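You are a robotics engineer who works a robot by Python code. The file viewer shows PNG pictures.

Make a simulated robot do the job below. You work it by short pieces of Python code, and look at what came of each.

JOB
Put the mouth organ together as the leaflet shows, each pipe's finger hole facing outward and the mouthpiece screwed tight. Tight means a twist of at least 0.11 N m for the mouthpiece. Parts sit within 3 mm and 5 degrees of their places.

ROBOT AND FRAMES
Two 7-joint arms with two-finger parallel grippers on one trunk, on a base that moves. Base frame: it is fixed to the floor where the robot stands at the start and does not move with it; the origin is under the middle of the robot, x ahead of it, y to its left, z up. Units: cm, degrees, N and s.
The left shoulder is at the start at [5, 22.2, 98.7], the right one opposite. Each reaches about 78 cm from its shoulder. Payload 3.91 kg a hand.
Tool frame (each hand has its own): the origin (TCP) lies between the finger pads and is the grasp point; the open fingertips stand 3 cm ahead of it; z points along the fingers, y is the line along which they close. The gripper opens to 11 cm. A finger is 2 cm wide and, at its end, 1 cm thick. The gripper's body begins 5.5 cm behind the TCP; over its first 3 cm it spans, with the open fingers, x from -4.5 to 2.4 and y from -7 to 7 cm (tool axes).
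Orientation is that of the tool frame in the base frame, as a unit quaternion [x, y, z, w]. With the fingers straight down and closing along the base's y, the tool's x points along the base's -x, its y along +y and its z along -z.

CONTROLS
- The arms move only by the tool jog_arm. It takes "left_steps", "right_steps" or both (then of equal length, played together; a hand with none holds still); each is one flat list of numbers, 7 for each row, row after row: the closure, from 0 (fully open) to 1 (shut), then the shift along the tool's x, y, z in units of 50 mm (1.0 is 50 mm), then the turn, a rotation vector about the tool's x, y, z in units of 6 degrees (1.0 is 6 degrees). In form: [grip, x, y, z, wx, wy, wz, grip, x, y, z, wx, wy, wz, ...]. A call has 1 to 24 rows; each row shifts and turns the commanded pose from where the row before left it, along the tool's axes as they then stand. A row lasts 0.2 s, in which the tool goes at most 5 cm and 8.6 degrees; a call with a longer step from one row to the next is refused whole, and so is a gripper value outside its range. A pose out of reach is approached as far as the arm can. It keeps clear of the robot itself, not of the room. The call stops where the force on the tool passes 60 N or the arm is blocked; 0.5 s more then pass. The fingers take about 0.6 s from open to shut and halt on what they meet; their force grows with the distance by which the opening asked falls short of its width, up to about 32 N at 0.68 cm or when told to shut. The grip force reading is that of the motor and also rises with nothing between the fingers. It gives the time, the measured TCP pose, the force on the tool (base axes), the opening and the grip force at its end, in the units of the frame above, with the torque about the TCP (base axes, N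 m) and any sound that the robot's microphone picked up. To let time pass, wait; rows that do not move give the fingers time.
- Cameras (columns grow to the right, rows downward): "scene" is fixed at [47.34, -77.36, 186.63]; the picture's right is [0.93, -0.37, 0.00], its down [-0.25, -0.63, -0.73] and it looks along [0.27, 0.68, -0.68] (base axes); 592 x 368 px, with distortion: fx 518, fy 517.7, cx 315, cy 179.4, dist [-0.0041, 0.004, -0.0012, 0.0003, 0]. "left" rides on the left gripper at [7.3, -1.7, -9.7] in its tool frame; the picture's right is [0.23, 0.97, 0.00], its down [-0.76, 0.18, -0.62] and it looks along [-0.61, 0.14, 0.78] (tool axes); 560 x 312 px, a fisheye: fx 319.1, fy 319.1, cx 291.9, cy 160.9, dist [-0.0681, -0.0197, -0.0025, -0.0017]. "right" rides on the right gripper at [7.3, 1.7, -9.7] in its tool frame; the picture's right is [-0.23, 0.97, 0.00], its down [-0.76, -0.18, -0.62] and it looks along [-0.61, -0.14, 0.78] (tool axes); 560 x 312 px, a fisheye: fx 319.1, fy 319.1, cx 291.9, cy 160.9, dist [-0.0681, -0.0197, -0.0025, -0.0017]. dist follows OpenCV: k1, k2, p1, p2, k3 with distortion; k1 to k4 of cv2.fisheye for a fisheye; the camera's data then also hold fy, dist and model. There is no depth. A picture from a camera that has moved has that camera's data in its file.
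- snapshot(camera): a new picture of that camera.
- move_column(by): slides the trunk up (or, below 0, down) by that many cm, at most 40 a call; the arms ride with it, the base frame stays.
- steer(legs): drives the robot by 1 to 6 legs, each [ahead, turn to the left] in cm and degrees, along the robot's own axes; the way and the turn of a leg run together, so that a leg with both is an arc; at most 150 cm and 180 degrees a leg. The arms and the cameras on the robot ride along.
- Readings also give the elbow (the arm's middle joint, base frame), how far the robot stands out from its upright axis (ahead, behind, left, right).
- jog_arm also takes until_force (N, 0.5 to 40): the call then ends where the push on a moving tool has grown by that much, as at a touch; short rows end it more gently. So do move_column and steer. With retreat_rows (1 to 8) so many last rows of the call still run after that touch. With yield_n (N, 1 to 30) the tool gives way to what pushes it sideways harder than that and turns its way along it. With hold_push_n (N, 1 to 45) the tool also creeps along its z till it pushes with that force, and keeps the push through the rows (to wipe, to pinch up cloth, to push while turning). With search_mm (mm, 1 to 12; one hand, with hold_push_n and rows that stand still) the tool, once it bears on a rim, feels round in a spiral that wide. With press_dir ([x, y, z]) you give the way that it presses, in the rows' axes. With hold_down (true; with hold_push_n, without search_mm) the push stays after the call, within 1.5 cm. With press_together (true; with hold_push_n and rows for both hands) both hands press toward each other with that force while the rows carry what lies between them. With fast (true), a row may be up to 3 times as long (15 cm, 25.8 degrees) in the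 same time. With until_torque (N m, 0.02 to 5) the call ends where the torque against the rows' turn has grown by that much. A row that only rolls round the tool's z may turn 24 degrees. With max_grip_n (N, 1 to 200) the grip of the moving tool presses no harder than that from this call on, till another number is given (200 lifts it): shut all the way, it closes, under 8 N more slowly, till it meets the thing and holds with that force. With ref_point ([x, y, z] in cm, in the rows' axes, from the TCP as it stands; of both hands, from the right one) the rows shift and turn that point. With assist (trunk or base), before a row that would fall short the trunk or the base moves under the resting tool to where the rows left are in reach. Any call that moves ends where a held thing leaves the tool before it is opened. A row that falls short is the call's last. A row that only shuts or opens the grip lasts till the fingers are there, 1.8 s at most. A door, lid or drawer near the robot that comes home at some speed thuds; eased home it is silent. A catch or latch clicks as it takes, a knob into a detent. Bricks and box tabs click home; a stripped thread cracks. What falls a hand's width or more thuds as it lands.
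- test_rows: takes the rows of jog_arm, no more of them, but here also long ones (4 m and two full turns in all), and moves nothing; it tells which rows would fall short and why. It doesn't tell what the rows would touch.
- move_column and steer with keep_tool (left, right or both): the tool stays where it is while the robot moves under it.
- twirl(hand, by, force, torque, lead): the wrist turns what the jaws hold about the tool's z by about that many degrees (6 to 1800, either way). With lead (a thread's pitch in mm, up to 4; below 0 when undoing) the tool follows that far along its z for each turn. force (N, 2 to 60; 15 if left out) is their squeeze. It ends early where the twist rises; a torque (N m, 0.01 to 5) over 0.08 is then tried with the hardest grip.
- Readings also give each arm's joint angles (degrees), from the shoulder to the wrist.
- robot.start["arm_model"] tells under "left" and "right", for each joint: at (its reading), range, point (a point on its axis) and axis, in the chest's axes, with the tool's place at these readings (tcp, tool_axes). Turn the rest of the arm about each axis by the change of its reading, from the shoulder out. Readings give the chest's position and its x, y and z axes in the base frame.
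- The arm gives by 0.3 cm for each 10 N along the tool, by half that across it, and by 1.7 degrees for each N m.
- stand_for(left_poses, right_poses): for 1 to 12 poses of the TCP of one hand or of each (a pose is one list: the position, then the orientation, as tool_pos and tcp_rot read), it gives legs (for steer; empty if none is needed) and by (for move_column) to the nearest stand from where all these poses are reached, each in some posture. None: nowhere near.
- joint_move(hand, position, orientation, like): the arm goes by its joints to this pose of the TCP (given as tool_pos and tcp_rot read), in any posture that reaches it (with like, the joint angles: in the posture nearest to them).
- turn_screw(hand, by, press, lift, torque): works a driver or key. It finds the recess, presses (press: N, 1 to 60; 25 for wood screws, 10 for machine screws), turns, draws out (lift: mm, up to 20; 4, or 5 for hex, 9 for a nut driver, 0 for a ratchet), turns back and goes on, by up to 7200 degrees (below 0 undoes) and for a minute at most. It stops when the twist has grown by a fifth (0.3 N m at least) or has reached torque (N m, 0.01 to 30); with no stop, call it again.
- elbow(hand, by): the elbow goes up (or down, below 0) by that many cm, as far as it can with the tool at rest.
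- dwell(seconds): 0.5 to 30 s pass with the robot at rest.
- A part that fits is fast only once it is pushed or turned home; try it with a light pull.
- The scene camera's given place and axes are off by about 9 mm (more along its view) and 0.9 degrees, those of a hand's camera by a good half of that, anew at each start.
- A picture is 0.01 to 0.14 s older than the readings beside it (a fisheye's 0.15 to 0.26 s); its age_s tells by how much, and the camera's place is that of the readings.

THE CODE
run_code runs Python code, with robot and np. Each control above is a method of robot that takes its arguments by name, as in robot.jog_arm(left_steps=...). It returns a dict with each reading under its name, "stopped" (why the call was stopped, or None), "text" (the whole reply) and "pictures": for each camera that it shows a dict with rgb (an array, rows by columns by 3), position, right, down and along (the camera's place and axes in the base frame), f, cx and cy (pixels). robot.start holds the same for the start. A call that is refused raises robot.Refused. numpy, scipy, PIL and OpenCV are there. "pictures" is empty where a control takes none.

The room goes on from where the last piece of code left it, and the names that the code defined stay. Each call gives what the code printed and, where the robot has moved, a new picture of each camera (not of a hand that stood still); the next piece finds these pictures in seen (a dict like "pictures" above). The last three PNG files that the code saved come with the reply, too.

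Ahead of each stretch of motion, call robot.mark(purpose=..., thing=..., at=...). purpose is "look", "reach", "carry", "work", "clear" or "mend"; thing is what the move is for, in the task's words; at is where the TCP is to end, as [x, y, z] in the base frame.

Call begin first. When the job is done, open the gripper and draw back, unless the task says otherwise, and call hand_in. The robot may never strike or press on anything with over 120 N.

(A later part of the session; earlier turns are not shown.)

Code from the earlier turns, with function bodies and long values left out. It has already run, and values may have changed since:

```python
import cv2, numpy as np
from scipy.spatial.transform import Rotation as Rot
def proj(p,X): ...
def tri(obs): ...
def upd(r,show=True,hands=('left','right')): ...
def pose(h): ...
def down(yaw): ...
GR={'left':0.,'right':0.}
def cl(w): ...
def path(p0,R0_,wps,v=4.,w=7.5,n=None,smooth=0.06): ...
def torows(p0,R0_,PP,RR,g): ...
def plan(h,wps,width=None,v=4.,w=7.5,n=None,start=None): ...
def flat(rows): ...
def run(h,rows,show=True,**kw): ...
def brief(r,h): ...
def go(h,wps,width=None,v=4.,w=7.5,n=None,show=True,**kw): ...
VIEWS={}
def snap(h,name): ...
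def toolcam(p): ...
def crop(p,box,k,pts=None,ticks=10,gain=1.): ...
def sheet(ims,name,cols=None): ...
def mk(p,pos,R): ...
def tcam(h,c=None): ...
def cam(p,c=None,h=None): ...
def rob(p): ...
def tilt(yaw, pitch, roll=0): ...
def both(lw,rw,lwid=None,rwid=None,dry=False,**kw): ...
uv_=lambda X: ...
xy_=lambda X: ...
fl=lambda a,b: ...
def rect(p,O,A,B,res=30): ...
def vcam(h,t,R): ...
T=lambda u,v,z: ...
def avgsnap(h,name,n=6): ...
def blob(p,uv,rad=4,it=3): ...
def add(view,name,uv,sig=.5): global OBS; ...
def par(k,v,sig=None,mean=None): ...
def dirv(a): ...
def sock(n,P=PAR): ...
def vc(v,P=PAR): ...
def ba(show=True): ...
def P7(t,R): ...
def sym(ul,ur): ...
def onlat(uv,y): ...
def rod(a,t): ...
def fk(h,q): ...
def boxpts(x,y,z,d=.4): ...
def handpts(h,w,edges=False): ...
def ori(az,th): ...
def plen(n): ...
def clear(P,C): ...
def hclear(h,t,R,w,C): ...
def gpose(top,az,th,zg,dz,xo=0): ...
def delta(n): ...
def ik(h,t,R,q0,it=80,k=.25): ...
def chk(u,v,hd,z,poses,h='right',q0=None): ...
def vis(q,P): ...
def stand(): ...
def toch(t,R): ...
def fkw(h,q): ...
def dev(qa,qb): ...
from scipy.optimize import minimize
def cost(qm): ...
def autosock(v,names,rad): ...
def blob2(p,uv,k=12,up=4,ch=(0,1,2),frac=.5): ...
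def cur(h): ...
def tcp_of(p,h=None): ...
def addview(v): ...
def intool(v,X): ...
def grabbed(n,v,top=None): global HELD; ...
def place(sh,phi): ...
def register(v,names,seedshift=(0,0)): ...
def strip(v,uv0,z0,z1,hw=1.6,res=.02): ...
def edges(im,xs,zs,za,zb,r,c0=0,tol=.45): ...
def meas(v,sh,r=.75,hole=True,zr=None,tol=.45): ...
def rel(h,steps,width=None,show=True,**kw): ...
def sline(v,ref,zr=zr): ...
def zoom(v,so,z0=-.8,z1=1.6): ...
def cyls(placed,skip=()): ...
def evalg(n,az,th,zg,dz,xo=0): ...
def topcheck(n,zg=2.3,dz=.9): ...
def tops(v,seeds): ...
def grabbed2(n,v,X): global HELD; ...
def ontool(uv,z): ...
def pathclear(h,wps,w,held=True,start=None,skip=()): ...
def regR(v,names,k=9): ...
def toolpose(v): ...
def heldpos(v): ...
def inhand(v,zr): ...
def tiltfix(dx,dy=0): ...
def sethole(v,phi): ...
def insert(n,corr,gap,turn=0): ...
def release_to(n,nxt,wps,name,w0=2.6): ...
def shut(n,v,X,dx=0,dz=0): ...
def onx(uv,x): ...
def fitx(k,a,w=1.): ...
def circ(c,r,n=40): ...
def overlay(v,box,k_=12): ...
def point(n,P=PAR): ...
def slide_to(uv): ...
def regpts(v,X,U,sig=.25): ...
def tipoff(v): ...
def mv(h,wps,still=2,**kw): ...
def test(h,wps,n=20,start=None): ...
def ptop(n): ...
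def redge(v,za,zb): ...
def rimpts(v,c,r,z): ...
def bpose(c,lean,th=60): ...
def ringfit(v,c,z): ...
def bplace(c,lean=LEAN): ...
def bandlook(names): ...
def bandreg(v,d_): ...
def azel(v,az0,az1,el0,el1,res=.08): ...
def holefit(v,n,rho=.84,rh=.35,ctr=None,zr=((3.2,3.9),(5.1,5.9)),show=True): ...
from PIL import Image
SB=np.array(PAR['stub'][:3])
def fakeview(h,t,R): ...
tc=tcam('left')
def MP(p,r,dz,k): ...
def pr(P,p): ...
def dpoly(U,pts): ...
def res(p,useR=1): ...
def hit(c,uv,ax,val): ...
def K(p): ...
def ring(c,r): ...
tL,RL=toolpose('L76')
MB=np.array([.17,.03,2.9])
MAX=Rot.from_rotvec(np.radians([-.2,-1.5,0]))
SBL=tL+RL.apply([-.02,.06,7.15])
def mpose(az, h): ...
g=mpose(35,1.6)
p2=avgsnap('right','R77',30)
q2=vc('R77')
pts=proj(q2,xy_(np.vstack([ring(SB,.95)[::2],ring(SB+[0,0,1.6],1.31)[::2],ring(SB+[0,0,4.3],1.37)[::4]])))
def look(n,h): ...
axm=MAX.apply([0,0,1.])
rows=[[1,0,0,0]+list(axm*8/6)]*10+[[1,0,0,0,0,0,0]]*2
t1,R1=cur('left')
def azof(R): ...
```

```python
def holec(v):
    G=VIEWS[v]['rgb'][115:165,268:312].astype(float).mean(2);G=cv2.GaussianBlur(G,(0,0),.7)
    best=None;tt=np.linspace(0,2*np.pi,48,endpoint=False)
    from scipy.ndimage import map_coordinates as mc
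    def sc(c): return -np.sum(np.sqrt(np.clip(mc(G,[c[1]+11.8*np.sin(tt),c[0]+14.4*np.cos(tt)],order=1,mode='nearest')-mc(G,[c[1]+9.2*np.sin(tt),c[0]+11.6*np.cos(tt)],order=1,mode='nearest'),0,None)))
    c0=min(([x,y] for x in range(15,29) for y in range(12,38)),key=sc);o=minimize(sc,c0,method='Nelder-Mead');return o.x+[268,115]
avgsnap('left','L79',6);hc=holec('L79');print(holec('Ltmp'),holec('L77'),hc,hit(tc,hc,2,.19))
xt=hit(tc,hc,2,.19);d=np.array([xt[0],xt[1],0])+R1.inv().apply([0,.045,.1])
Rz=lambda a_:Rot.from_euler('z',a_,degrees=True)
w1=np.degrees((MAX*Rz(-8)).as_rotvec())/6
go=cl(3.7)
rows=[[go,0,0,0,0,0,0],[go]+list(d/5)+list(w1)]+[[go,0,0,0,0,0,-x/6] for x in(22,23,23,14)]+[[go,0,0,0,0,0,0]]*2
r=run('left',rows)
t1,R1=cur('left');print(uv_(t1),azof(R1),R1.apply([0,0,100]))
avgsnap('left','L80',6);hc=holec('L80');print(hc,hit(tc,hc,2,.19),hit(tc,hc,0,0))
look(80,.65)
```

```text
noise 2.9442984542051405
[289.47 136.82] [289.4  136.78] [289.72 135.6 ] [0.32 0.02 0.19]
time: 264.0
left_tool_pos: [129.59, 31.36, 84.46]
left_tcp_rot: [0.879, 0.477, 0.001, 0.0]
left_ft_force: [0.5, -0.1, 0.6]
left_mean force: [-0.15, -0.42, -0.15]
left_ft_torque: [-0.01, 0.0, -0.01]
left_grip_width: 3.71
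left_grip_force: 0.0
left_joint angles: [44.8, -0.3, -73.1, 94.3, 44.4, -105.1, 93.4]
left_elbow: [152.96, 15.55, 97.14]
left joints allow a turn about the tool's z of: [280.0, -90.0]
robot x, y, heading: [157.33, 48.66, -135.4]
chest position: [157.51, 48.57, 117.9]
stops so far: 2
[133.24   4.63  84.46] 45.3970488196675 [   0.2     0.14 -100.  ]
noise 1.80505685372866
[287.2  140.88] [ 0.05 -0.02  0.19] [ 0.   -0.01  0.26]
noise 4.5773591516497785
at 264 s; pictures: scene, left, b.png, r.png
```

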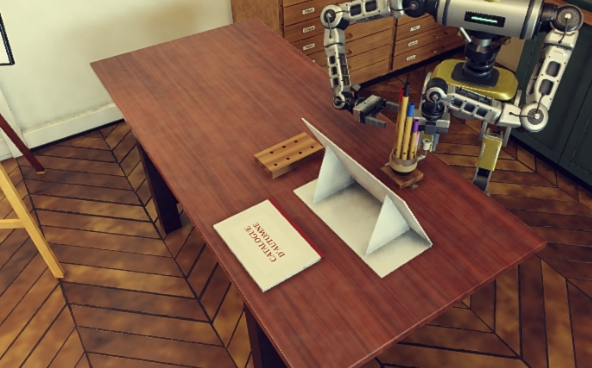

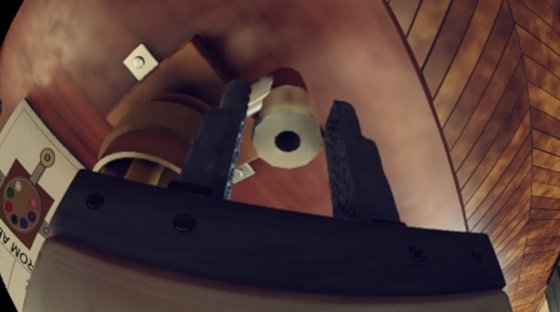

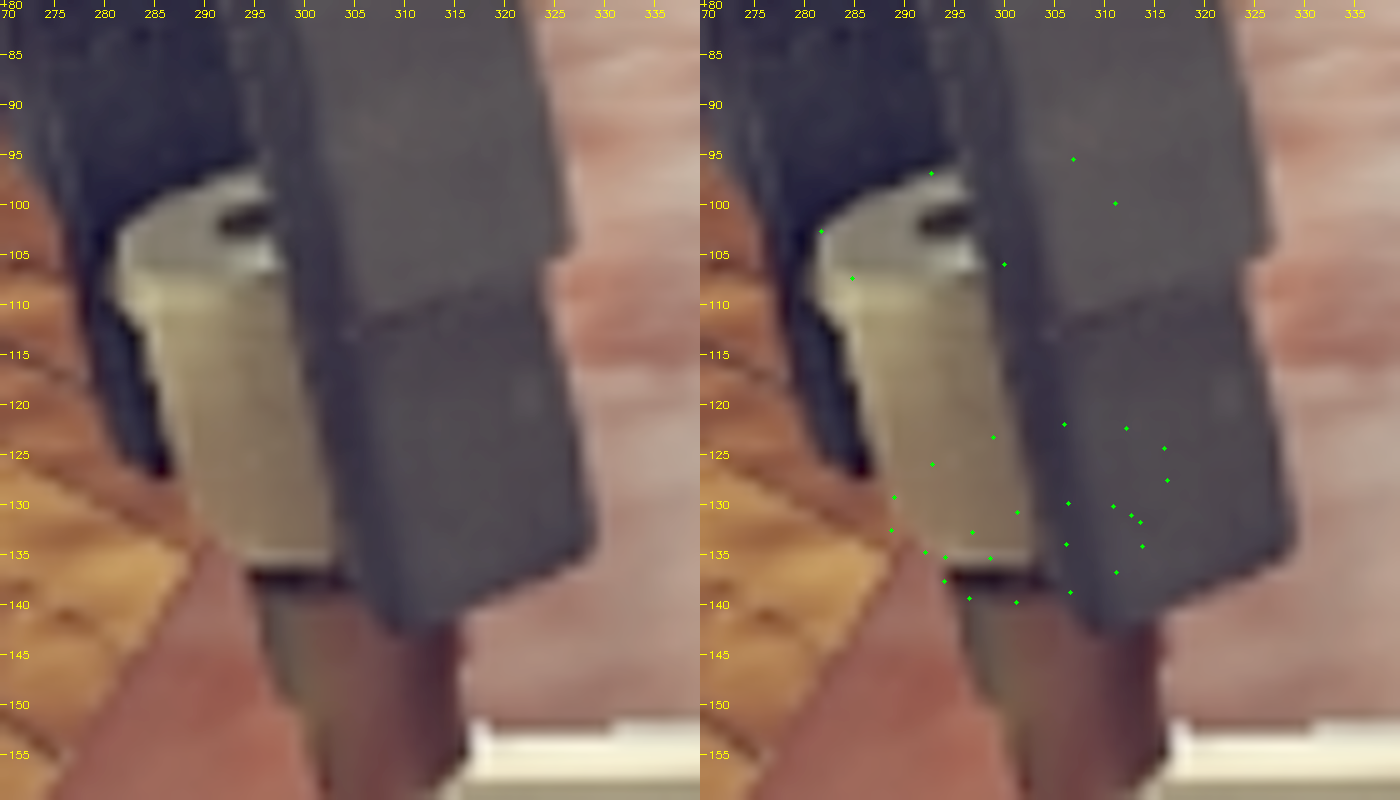

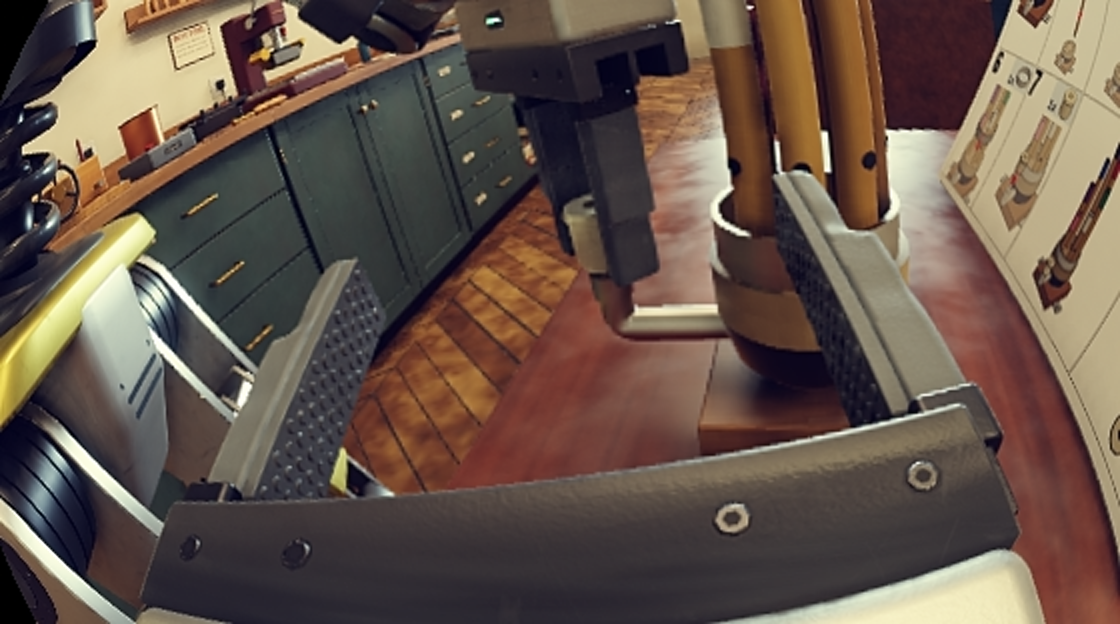

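```python
def toph(v):
    G=VIEWS[v]['rgb'][97:113,291:305].astype(float).mean(2);w=np.clip(np.median(G)*.75-G,0,None);yy,xx=np.mgrid[97:113,291:305]
    return np.array([(w*xx).sum(),(w*yy).sum()])/w.sum()
print(toph('R79'))
TURN=80.;NV=80
def fwd(push=None,tq=.08):
    global TURN,NV
    a0=azof(pose('left')[1]);kw=dict(hold_push_n=push) if push else {}
    r=run('left',[[1,0,0,0,0,0,x/6] for x in(12,17,17,17,17,10)],False,until_torque=tq,**kw)
    t,R=cur('left');TURN+=a0-azof(R);NV+=1;avgsnap('right','R%d'%NV,10)
    print('turned %.0f az %.1f'%(TURN,azof(R)),uv_(t),'F',r['left_ft_force'],'T',r['left_ft_torque'],'w',r['left_grip_width'],r['left_grip_force'],'top',toph('R%d'%NV),r['stopped'],[l for l in r['text'].split('\n') if 'sound' in l or 'heard' in l])
    return r
def back(dz=0.,ang=90.,g=10):
    k=(ang-8)/82
    return run('left',[[go,0,0,0,0,0,0],[go,0,0,dz/5,0,0,-8/6]]+[[go,0,0,0,0,0,-k*x/6] for x in(22,23,23,14)]+[[1,0,0,0,0,0,0]],False,max_grip_n=g)
run('left',[[1,0,0,0,0,0,0]],False,max_grip_n=10)
r=fwd(3)
if not r['stopped']:
    r=back(-.1);print(r['stopped'],r['left_grip_width'],r['left_ft_force'])
    r=fwd(3)
look(NV,.55)
```

```text
[295.92 103.39]
noise 4.959207156891078
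turned 170 az -44.9 [133.15   4.74  84.31] F [-0.7, 3.8, 2.2] T [-0.02, -0.03, 0.03] w 2.59 8.2 top [296.63 101.82] None []
None 2.67 [0.7, -0.9, -0.4]
noise 5.551274215888911
turned 260 az -45.0 [133.16   4.7   84.38] F [0.4, 2.9, 5.0] T [-0.02, 0.07, 0.05] w 2.67 9.5 top [296.3  102.42] None []
noise 4.112063162702289
at 271 s; pictures: scene, left, b.png, r.png
```

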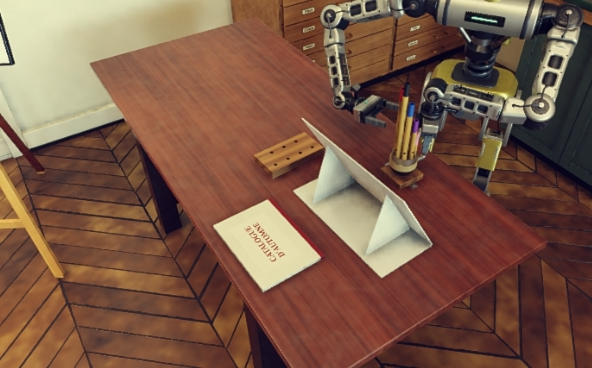

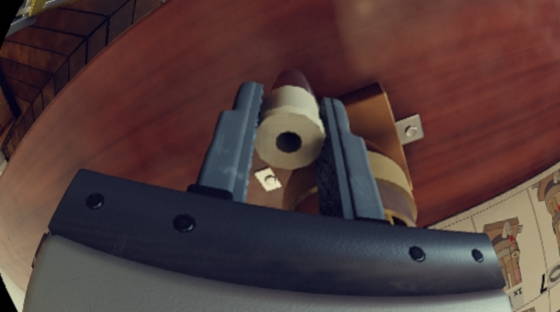

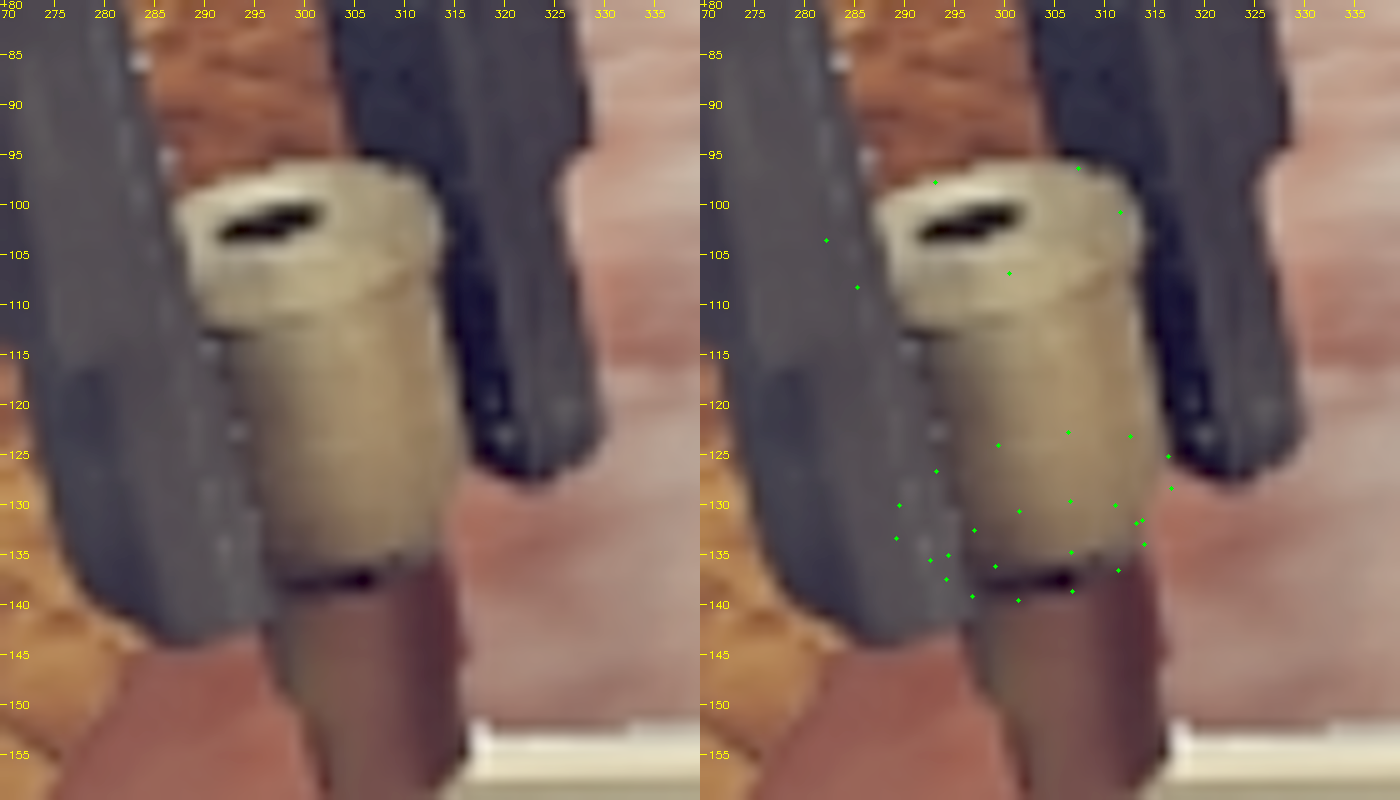

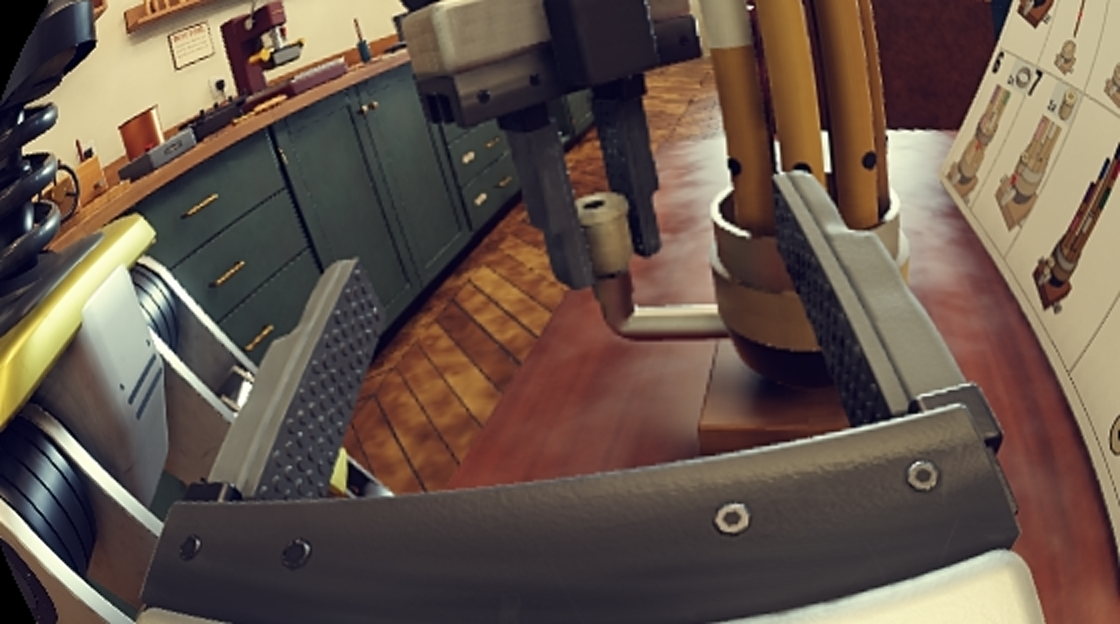

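```python
def toph(v):
    G=VIEWS[v]['rgb'][97:113,292:303].astype(float).mean(2);yy,xx=np.mgrid[97:113,292:303];y0=97+G.mean(1).argmin()
    w=np.clip(np.median(G)*.8-G,0,None)*(abs(yy-y0)<=3);return np.array([(w*xx).sum(),(w*yy).sum()])/w.sum()
print([toph(v) for v in('R79','R81','R82')])
for i in range(4):
    r=back(-.1)
    if r['stopped']: print(r['text']);break
    r=fwd(3)
    if r['stopped']: break
look(NV,.35)
```

```text
[array([296.45, 101.1 ]), array([296.75, 101.6 ]), array([296.59, 102.  ])]
noise 4.724635466206557
turned 351 az -45.0 [133.09   4.75  84.22] F [-3.6, 5.1, 2.1] T [-0.07, 0.01, 0.03] w 2.57 8.8 top [296.65 102.11] None []
noise 3.1276707289992856
turned 441 az -45.2 [133.04   4.72  84.11] F [-3.8, 5.4, 2.1] T [0.02, 0.1, 0.04] w 2.66 9.7 top [296.39 102.7 ] None []
noise 3.8652198734511627
turned 531 az -45.0 [133.03   4.75  84.02] F [-1.1, 2.4, 4.8] T [-0.08, -0.03, 0.01] w 2.54 8.6 top [297.16 103.25] None []
noise 4.731139208538043
turned 621 az -45.1 [133.16   4.74  83.99] F [-1.5, 3.5, 1.4] T [-0.09, -0.01, 0.02] w 2.68 8.6 top [297.21 103.37] None []
noise 2.6459665354517874
at 290 s; pictures: scene, left, b.png, r.png
```

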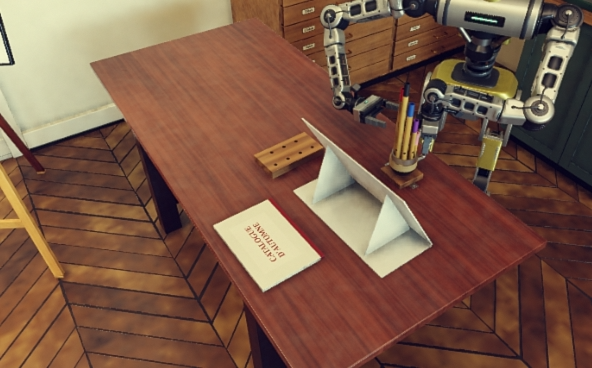

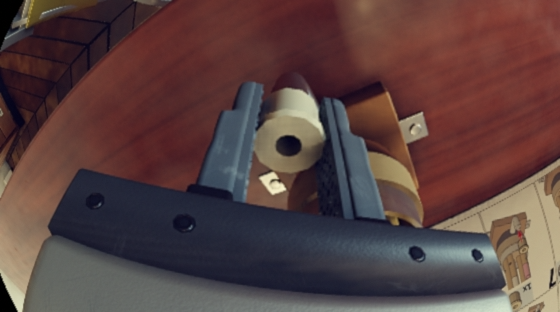

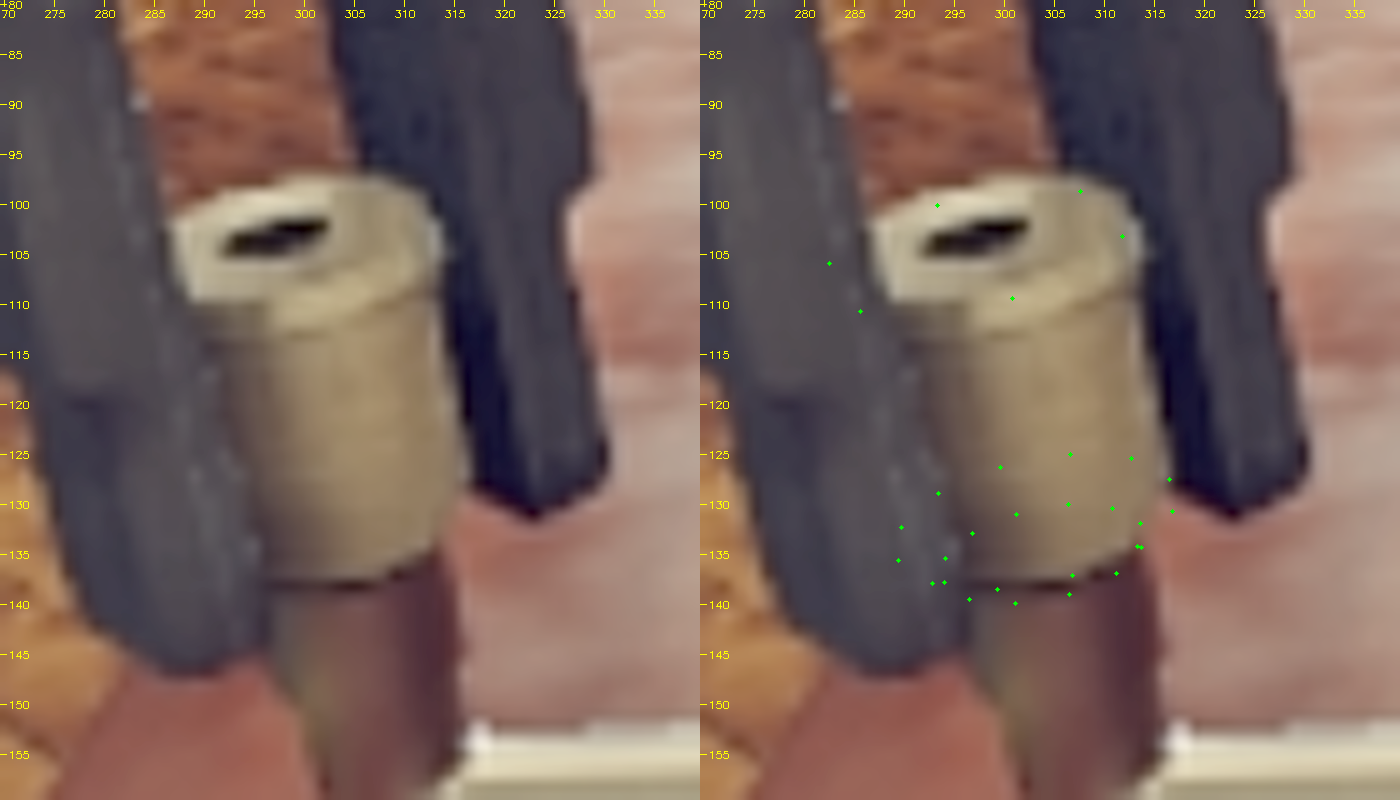

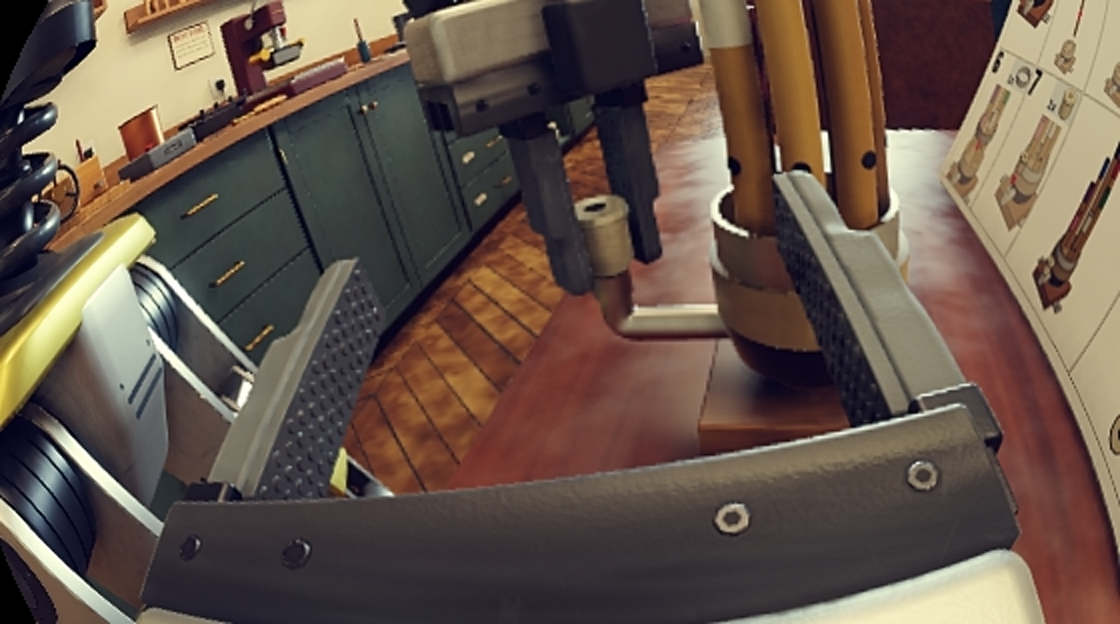

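```python
def back(dz=0.,ang=90.,g=10,dx=0.,dy=0.,shut=True):
    k=(ang-8)/82
    return run('left',[[go,0,0,0,0,0,0],[go,dx/5,dy/5,dz/5,0,0,-8/6]]+[[go,0,0,0,0,0,-k*x/6] for x in(22,23,23,14)]+[[1,0,0,0,0,0,0]]*int(shut),False,max_grip_n=g)
go=cl(3.5)
for i in range(5):
    r=back(-.12,dx=-.035,dy=-.02) if i==0 else back(.04)
    if r['stopped']: print(r['text']);break
    r=fwd()
    if r['stopped']: break
look(NV,.2)
```

```text
noise 4.6969121089722545
turned 712 az -45.0 [133.18   4.76  83.94] F [-1.5, 4.6, 1.0] T [-0.08, 0.03, 0.02] w 2.52 9.5 top [297.34 103.81] None []
noise 4.075902708714614
turned 802 az -45.2 [133.16   4.68  83.89] F [-1.9, 3.4, 0.9] T [0.0, 0.04, 0.03] w 2.68 9.1 top [297.25 104.47] None []
noise 3.353856831672306
turned 892 az -45.1 [133.08   4.67  83.88] F [-2.6, 2.7, -0.9] T [-0.12, 0.0, 0.02] w 2.53 8.6 top [297.31 104.52] None []
noise 4.717879893370561
turned 982 az -44.9 [133.15   4.73  83.82] F [0.7, 2.8, 0.5] T [-0.11, -0.02, -0.02] w 2.68 7.5 top [298.06 104.82] None []
noise 3.246475727314175
turned 1068 az -40.3 [133.18   4.72  83.72] F [1.3, -0.8, -0.5] T [0.01, 0.01, -0.09] w 2.53 8.9 top [297.66 105.43] stopped in row 6 (left hand): the torque grew by the amount asked; the commanded pose is now the measured one []
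noise 4.064110309101046
at 313 s; pictures: scene, left, b.png, r.png
```

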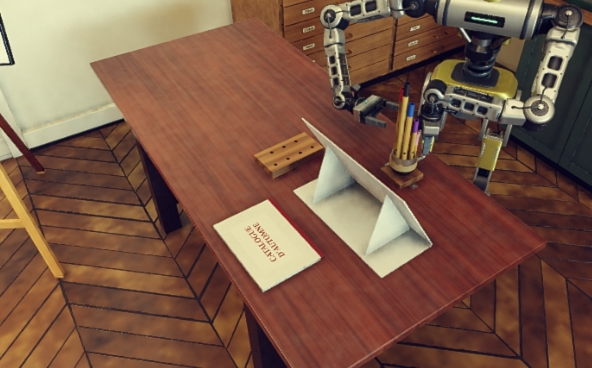

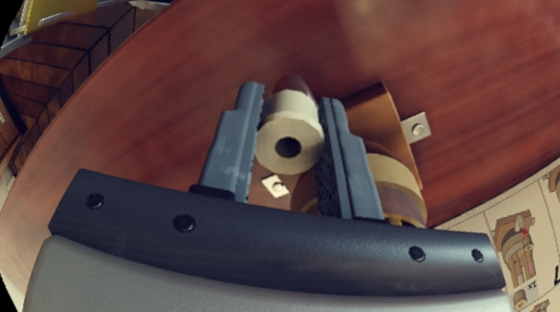

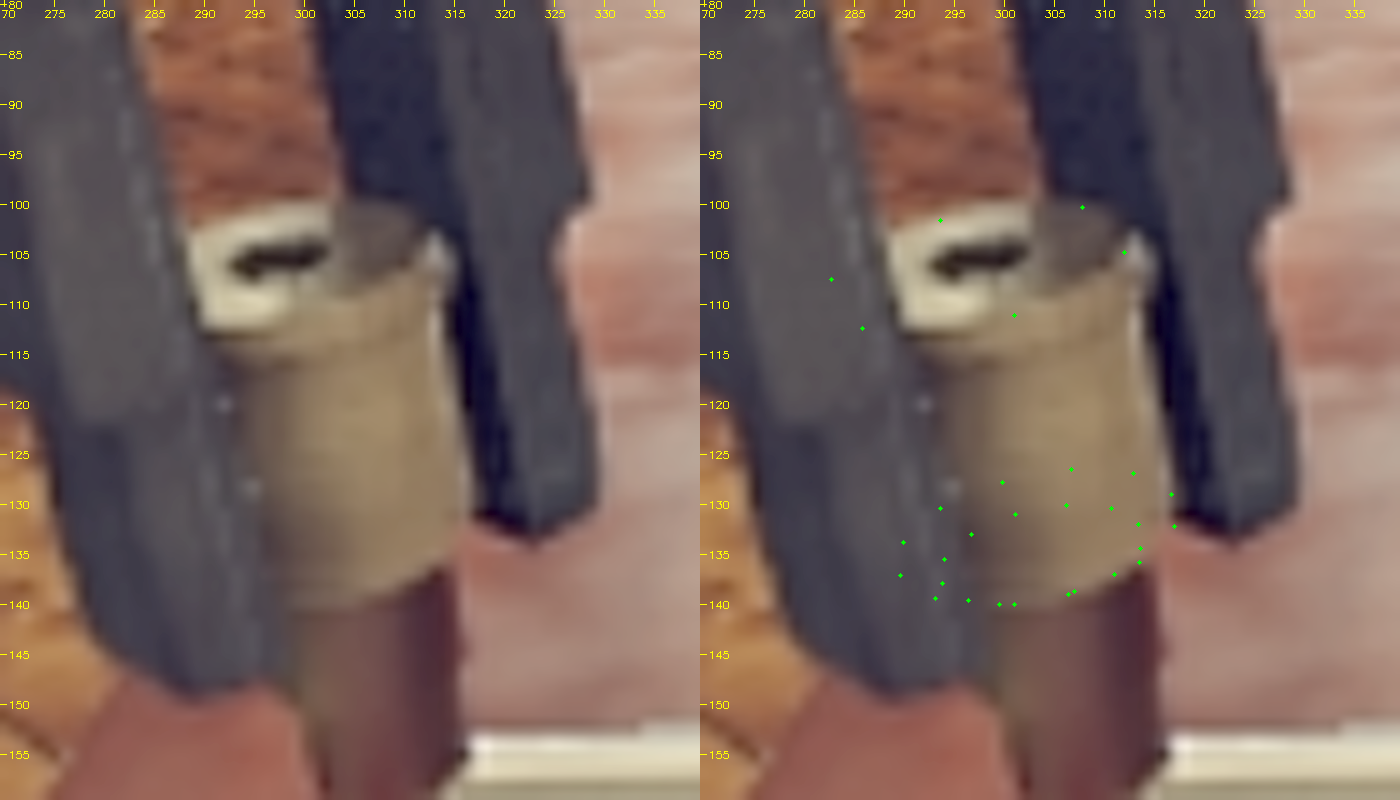

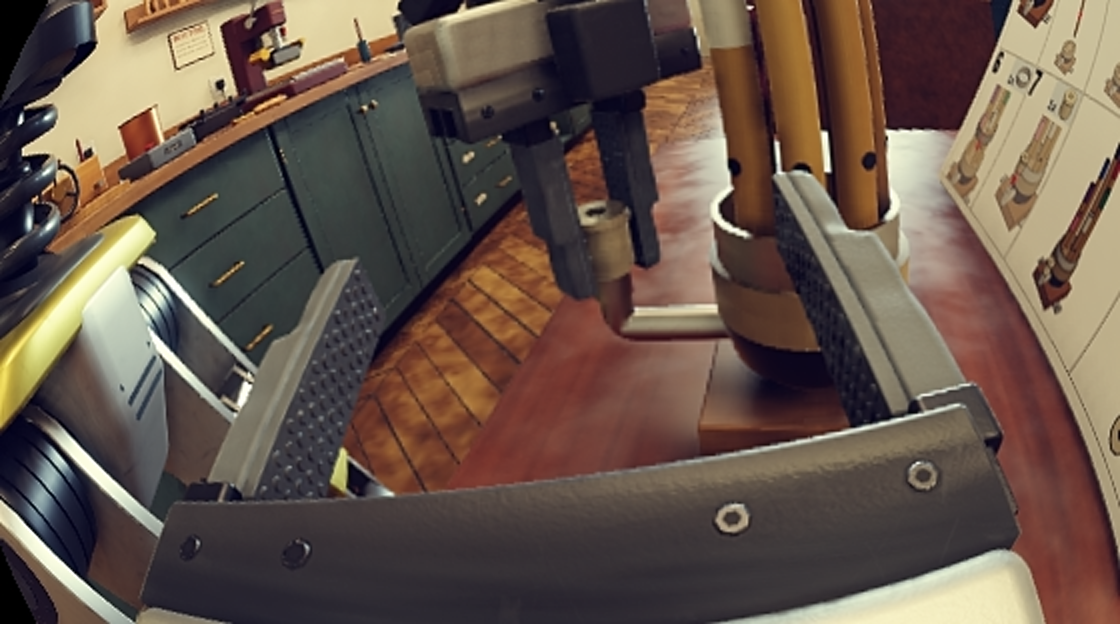

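```python
for i in range(6):
    s_=robot.snapshot(camera='left');print(s_.get('time'),s_.get('left_ft_torque'),s_.get('left_ft_force'))
print(s_['text'])
p=avgsnap('left','L91',8)
sheet([crop(p,(245,70,335,185),8,gain=1.3,ticks=5)],'a.png',1)
```

```text
None None None
None None None
None None None
None None None
None None None
None None None
taken
noise 3.592197569824417
at 313 s; pictures: a.png
```

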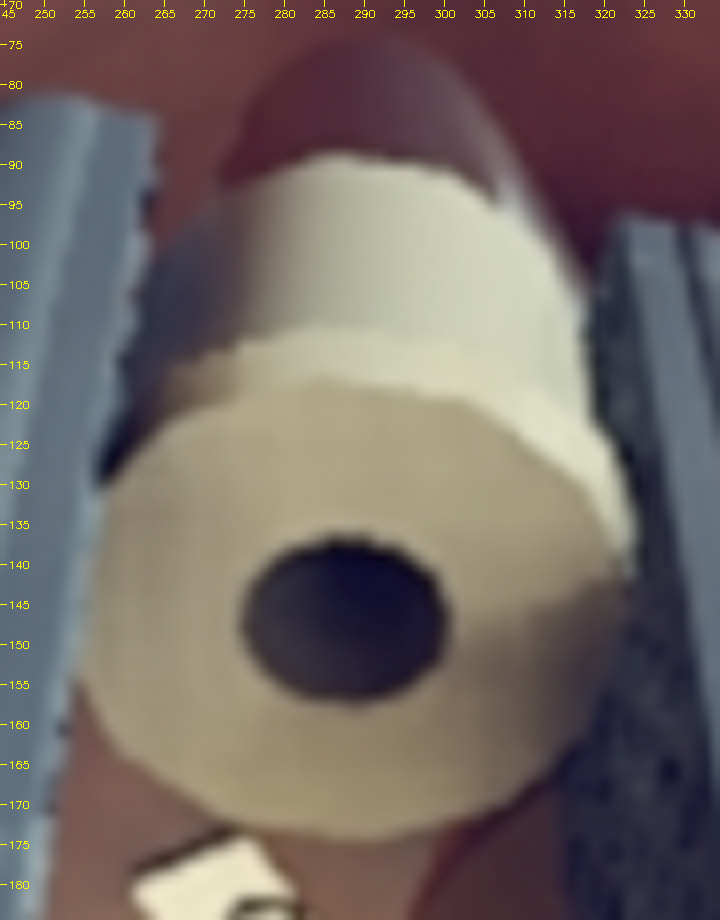

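```python
r=back(-.15,ang=65.5,g=30)
print(azof(pose('left')[1]),r['left_ft_torque'],r['left_ft_force'],r['left_grip_width'],r['left_grip_force'],r['stopped'])
p=avgsnap('left','L92',8);t0_=r['left_ft_torque'][2]
if abs(t0_)<.08:
    r=run('left',[[1,0,0,0,0,0,1.5/6]]*24,until_torque=float(.14-t0_))
    print(azof(pose('left')[1]))
p1=avgsnap('left','L93',8)
sheet([crop(x,(245,70,335,185),8,gain=1.5,ticks=5) for x in(p,p1)],'a.png',2)
```

```text
25.016054806687006 [-0.02, -0.02, 0.05] [0.1, -0.1, -0.3] 2.56 31.5 None
noise 2.4211045817775667
time: 317.7
left_tool_pos: [129.46, 31.4, 83.88]
left_tcp_rot: [0.965, 0.262, 0.002, -0.002]
left_ft_force: [-0.2, 0.4, 0.0]
left_ft_torque: [-0.01, 0.0, 0.05]
left_grip_width: 2.56
left_grip_force: 32.0
left_joint angles: [47.4, 0.5, -76.3, 93.7, 47.5, -102.3, 68.8]
left_elbow: [152.7, 14.58, 97.92]
left joints allow a turn about the tool's z of: [250.0, -120.0]
robot x, y, heading: [157.33, 48.67, -135.4]
chest position: [157.68, 48.58, 117.86]
stops so far: 2
stopped in row 5 (left hand): the torque grew by the amount asked; the commanded pose is now the measured one
18.779178856350818
noise 3.3842657927181574
at 318 s; pictures: scene, left, a.png
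```

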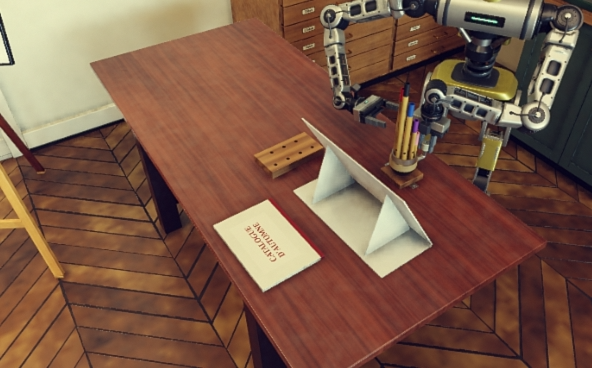

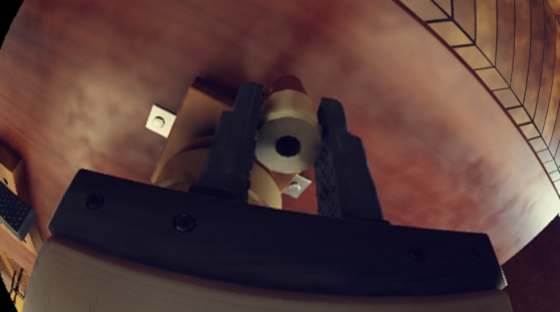

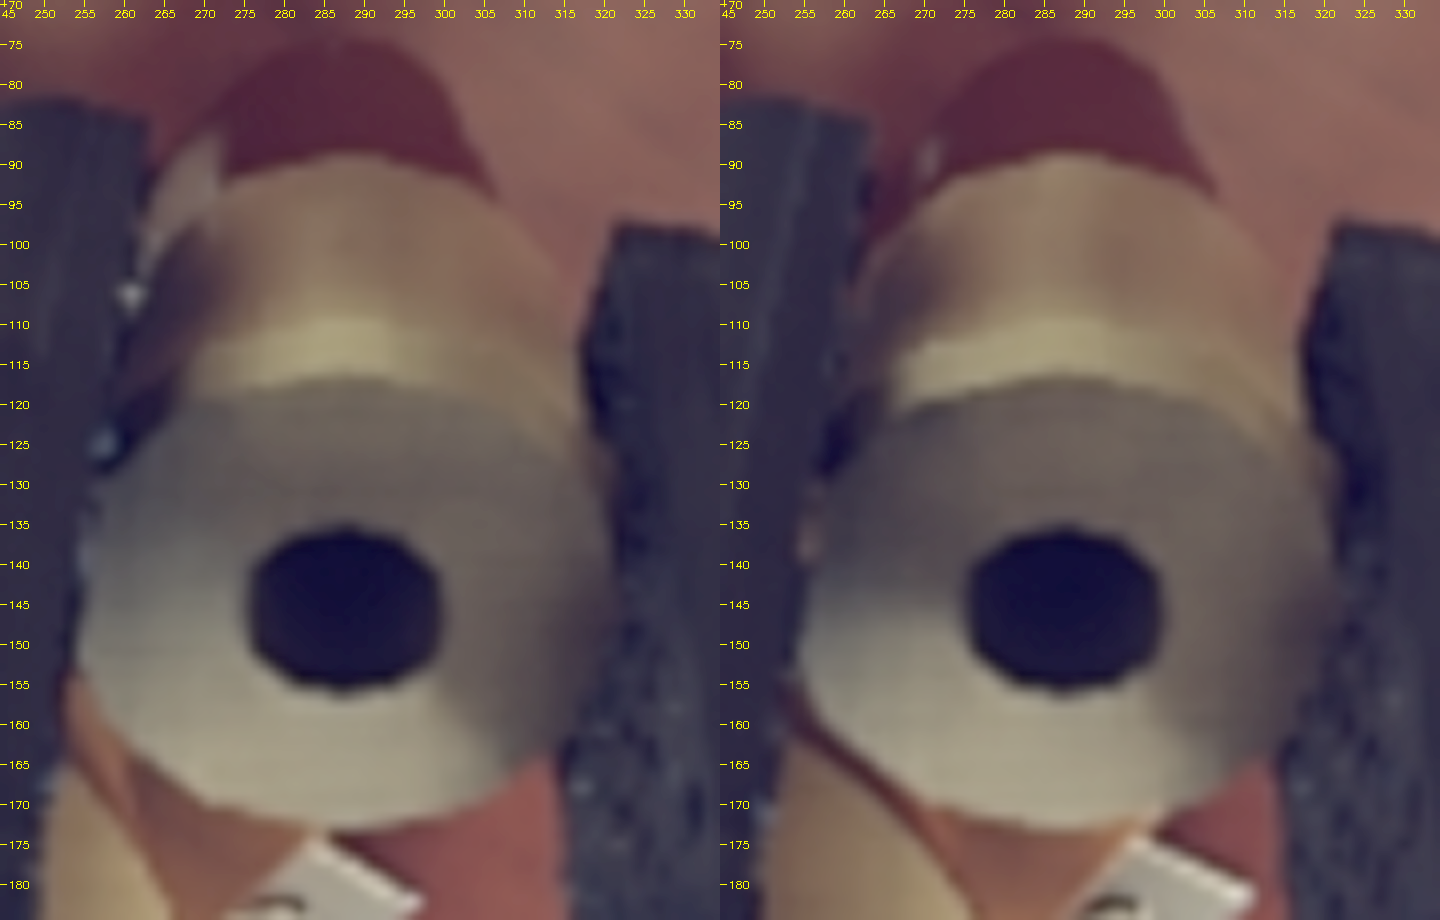

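```python
for i in range(4):
    r=run('left',[[1,0,0,0,0,0,2/6]]*2,False)
    print(round(azof(pose('left')[1]),1),r['left_ft_torque'],r['left_ft_force'],r['left_grip_width'],r['stopped'],[k for k in r if 'sound' in k or 'hear' in k])
    if r['left_ft_torque'][2]>=.165 or r['stopped']: break
p2=avgsnap('left','L94',8)
sheet([crop(x,(245,70,335,185),8,gain=1.5,ticks=5) for x in(p1,p2)],'a.png',2)
```

```text
15.4 [0.01, 0.01, 0.19] [-0.2, 0.3, 0.8] 2.56 None []
noise 2.6972589829409306
at 318 s; pictures: scene, left, a.png
```

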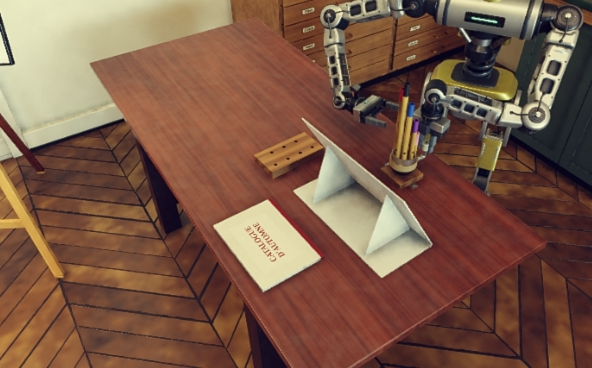

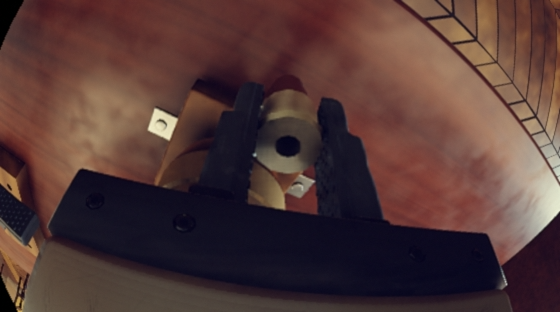

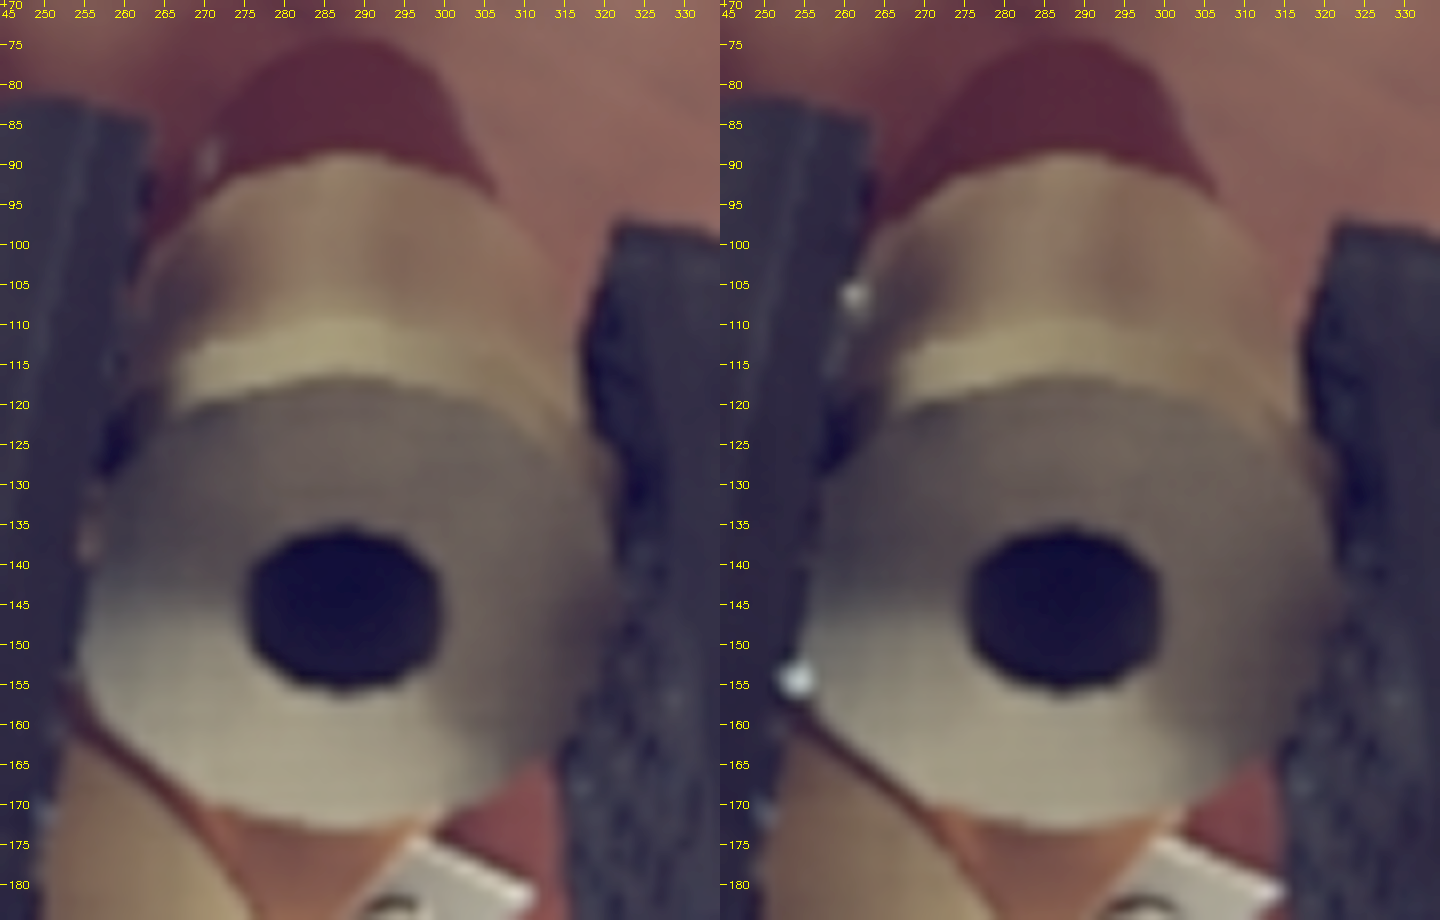

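```python
for i in range(3):
    r=upd(robot.dwell(seconds=.5),False);print(r['time'],r['left_ft_torque'],r['left_ft_force'],r['right_ft_torque'])
print(r['text'])
```

```text
318.9 [-0.02, -0.03, 0.21] [-0.2, -0.4, 0.2] [0.0, -0.03, 0.0]
319.4 [-0.04, 0.02, 0.17] [0.0, 0.6, 0.1] [0.0, 0.01, 0.02]
319.9 [0.04, -0.01, 0.16] [0.5, 0.4, -0.1] [0.0, 0.0, 0.02]
time: 319.9
left_tool_pos: [129.46, 31.4, 83.88]
left_tcp_rot: [0.972, 0.233, 0.003, -0.003]
left_ft_force: [0.5, 0.4, -0.1]
left_mean force: [0.3, -0.11, -0.31]
left_ft_torque: [0.04, -0.01, 0.16]
left_grip_width: 2.56
left_grip_force: 32.0
left_joint angles: [47.9, 0.6, -76.8, 93.7, 48.0, -101.9, 65.6]
left_elbow: [152.77, 14.62, 98.07]
right_tool_pos: [122.26, 45.04, 87.38]
right_tcp_rot: [0.559, -0.345, 0.642, 0.395]
right_ft_force: [0.1, -0.9, 0.4]
right_mean force: [-0.17, -0.18, -0.35]
right_ft_torque: [0.0, 0.0, 0.02]
right_grip_width: 10.01
right_grip_force: 0.0
right_joint angles: [0.1, 72.0, -57.2, 98.9, 10.9, 63.6, -154.4]
right_elbow: [118.13, 79.84, 106.79]
trunk travel left (down, up): [-42.0, 6.2]
robot x, y, heading: [157.33, 48.66, -135.4]
stands out: [36.9, 29.3, 29.3, 56.5]
chest position: [157.68, 48.57, 117.86]
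chest axes: [[-0.7107, -0.7035, 0.0], [0.7035, -0.7107, 0.0], [0.0, 0.0, 1.0]]
stops so far: 2
at 320 s; pictures: scene
```

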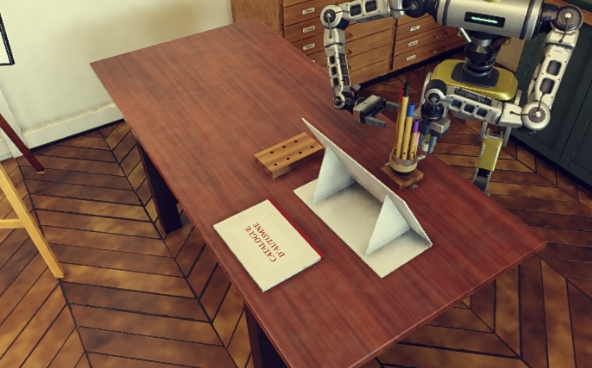

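```python
t1,R1=cur('left')
LE=(T(141,-6,93),ori(-25,25))
lw=[(t1+xy_(np.array([1.,.27,4.])),R1),LE]
pathclear('left',lw,5,held=False);test('left',lw);print(chk(*stand(),[LE],'left'))
q=fakeview('left',*LE);print(uv_(q['position']),proj(q,xy_(np.array([SB,sock('pink')[0]+[0,0,4.5],sock('white')[0]+[0,0,4.5]]))))
RE=(T(127.5,23,87),ori(283,-98));test('right',[RE])
q=fakeview('right',*RE);print(uv_(q['position']),proj(q,xy_(np.array([SB,sock('green')[0]+[0,.8,4.5],sock('red')[0]+[-.55,.55,4.5]]))))
```

```text
clearance fingers/body/pipe [(1.38, 'stub'), (1.75, 'white'), (9, None)]
every row is in reach
[(array([ 51.12,  41.03, -69.97, 136.59,  52.81, -83.07,  28.  ]), np.float64(1.0430284660475578e-15), np.float64(7.406656283759446))]
[151.51  -9.26  99.19] [[208.57  77.56]
 [245.35 165.68]
 [209.94 165.94]]
every row is in reach
[122.87  33.05  93.29] [[292.79 118.52]
 [375.72  67.9 ]
 [405.35  62.49]]
at 320 s; pictures: scene
```

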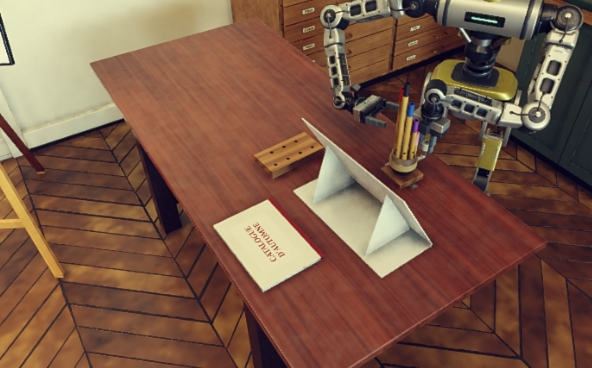

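```python
LE=(T(136.5,-9,91),ori(-45,35))
lw=[(t1+xy_(np.array([1.,.27,4.5])),R1),LE]
m=pathclear('left',lw,6.5,held=False);print(chk(*stand(),[LE],'left'))
q=fakeview('left',*LE);print(uv_(q['position']),proj(q,xy_(np.array([SB,sock('pink')[0]+[0,0,4.5],sock('white')[0]+[0,0,4.5]]))))
gl=cl(6.5);Z=[0]*6
la=plan('left',lw,6.5,v=3.);ra=plan('right',[RE],10,n=len(la))
la=[[gl]+Z]+la+[[gl]+Z]*2;ra=[[cl(10)]+Z]+ra+[[cl(10)]+Z]*2
tr=robot.test_rows(left_steps=flat(la),right_steps=flat(ra));print(tr['text'])
if m>1 and 'every row is in reach' in tr['text']:
    robot.mark(purpose='clear',thing='mouthpiece',at=[float(x) for x in LE[0]])
    r=upd(robot.jog_arm(left_steps=flat(la),right_steps=flat(ra)));GR['left']=gl
    for h,v in(('left','L95'),('right','R95')):
        p=avgsnap(h,v,40);addview(v)
        Image.fromarray(cv2.resize(p['rgb'],None,fx=2,fy=2,interpolation=cv2.INTER_CUBIC)).save(h+'.png')
```

```text
clearance fingers/body/pipe [(2.13, 'stub'), (1.74, 'white'), (9, None)]
[(array([ 36.49,  40.43, -51.92, 121.34,  64.85, -72.59, -15.98]), np.float64(1.0770704881425644e-15), np.float64(22.655831220182733))]
[145.9 -16.3  95.2] [[198.58  65.59]
 [256.51 148.57]
 [226.51 151.82]]
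every row is in reach
time: 323.2
left_tool_pos: [135.6, 18.42, 90.88]
left_tcp_rot: [0.912, -0.278, -0.289, -0.086]
left_ft_force: [0.1, -0.8, 0.3]
left_mean force: [0.17, 0.1, 0.19]
left_ft_torque: [-0.02, 0.03, 0.04]
left_grip_width: 6.43
left_grip_force: 0.1
left_joint angles: [53.8, 47.4, -72.4, 121.4, 70.4, -59.0, -10.7]
left_elbow: [171.48, 1.8, 105.65]
right_tool_pos: [120.34, 48.17, 86.98]
right_tcp_rot: [0.553, -0.356, 0.635, 0.406]
right_ft_force: [-0.1, -0.8, 0.4]
right_mean force: [0.28, -0.18, -0.07]
right_ft_torque: [0.02, -0.01, 0.01]
right_grip_width: 10.01
right_grip_force: 0.1
right_joint angles: [-3.0, 74.6, -56.5, 95.1, 13.7, 69.7, -156.5]
right_elbow: [118.0, 80.84, 108.47]
left joints allow a turn about the tool's z of: [170.0, -220.0]
right joints allow a turn about the tool's z of: [340.0, -80.0]
trunk travel left (down, up): [-42.0, 6.2]
robot x, y, heading: [157.32, 48.67, -135.4]
stands out: [42.0, 29.3, 49.4, 56.6]
chest position: [157.67, 48.58, 117.88]
chest axes: [[-0.7107, -0.7035, 0.0], [0.7035, -0.7107, 0.0], [0.0, 0.0, 1.0]]
stops so far: 2
noise 3.704030178222459
noise 4.101699903247501
at 323 s; pictures: scene, right, left, left.png, right.png
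```

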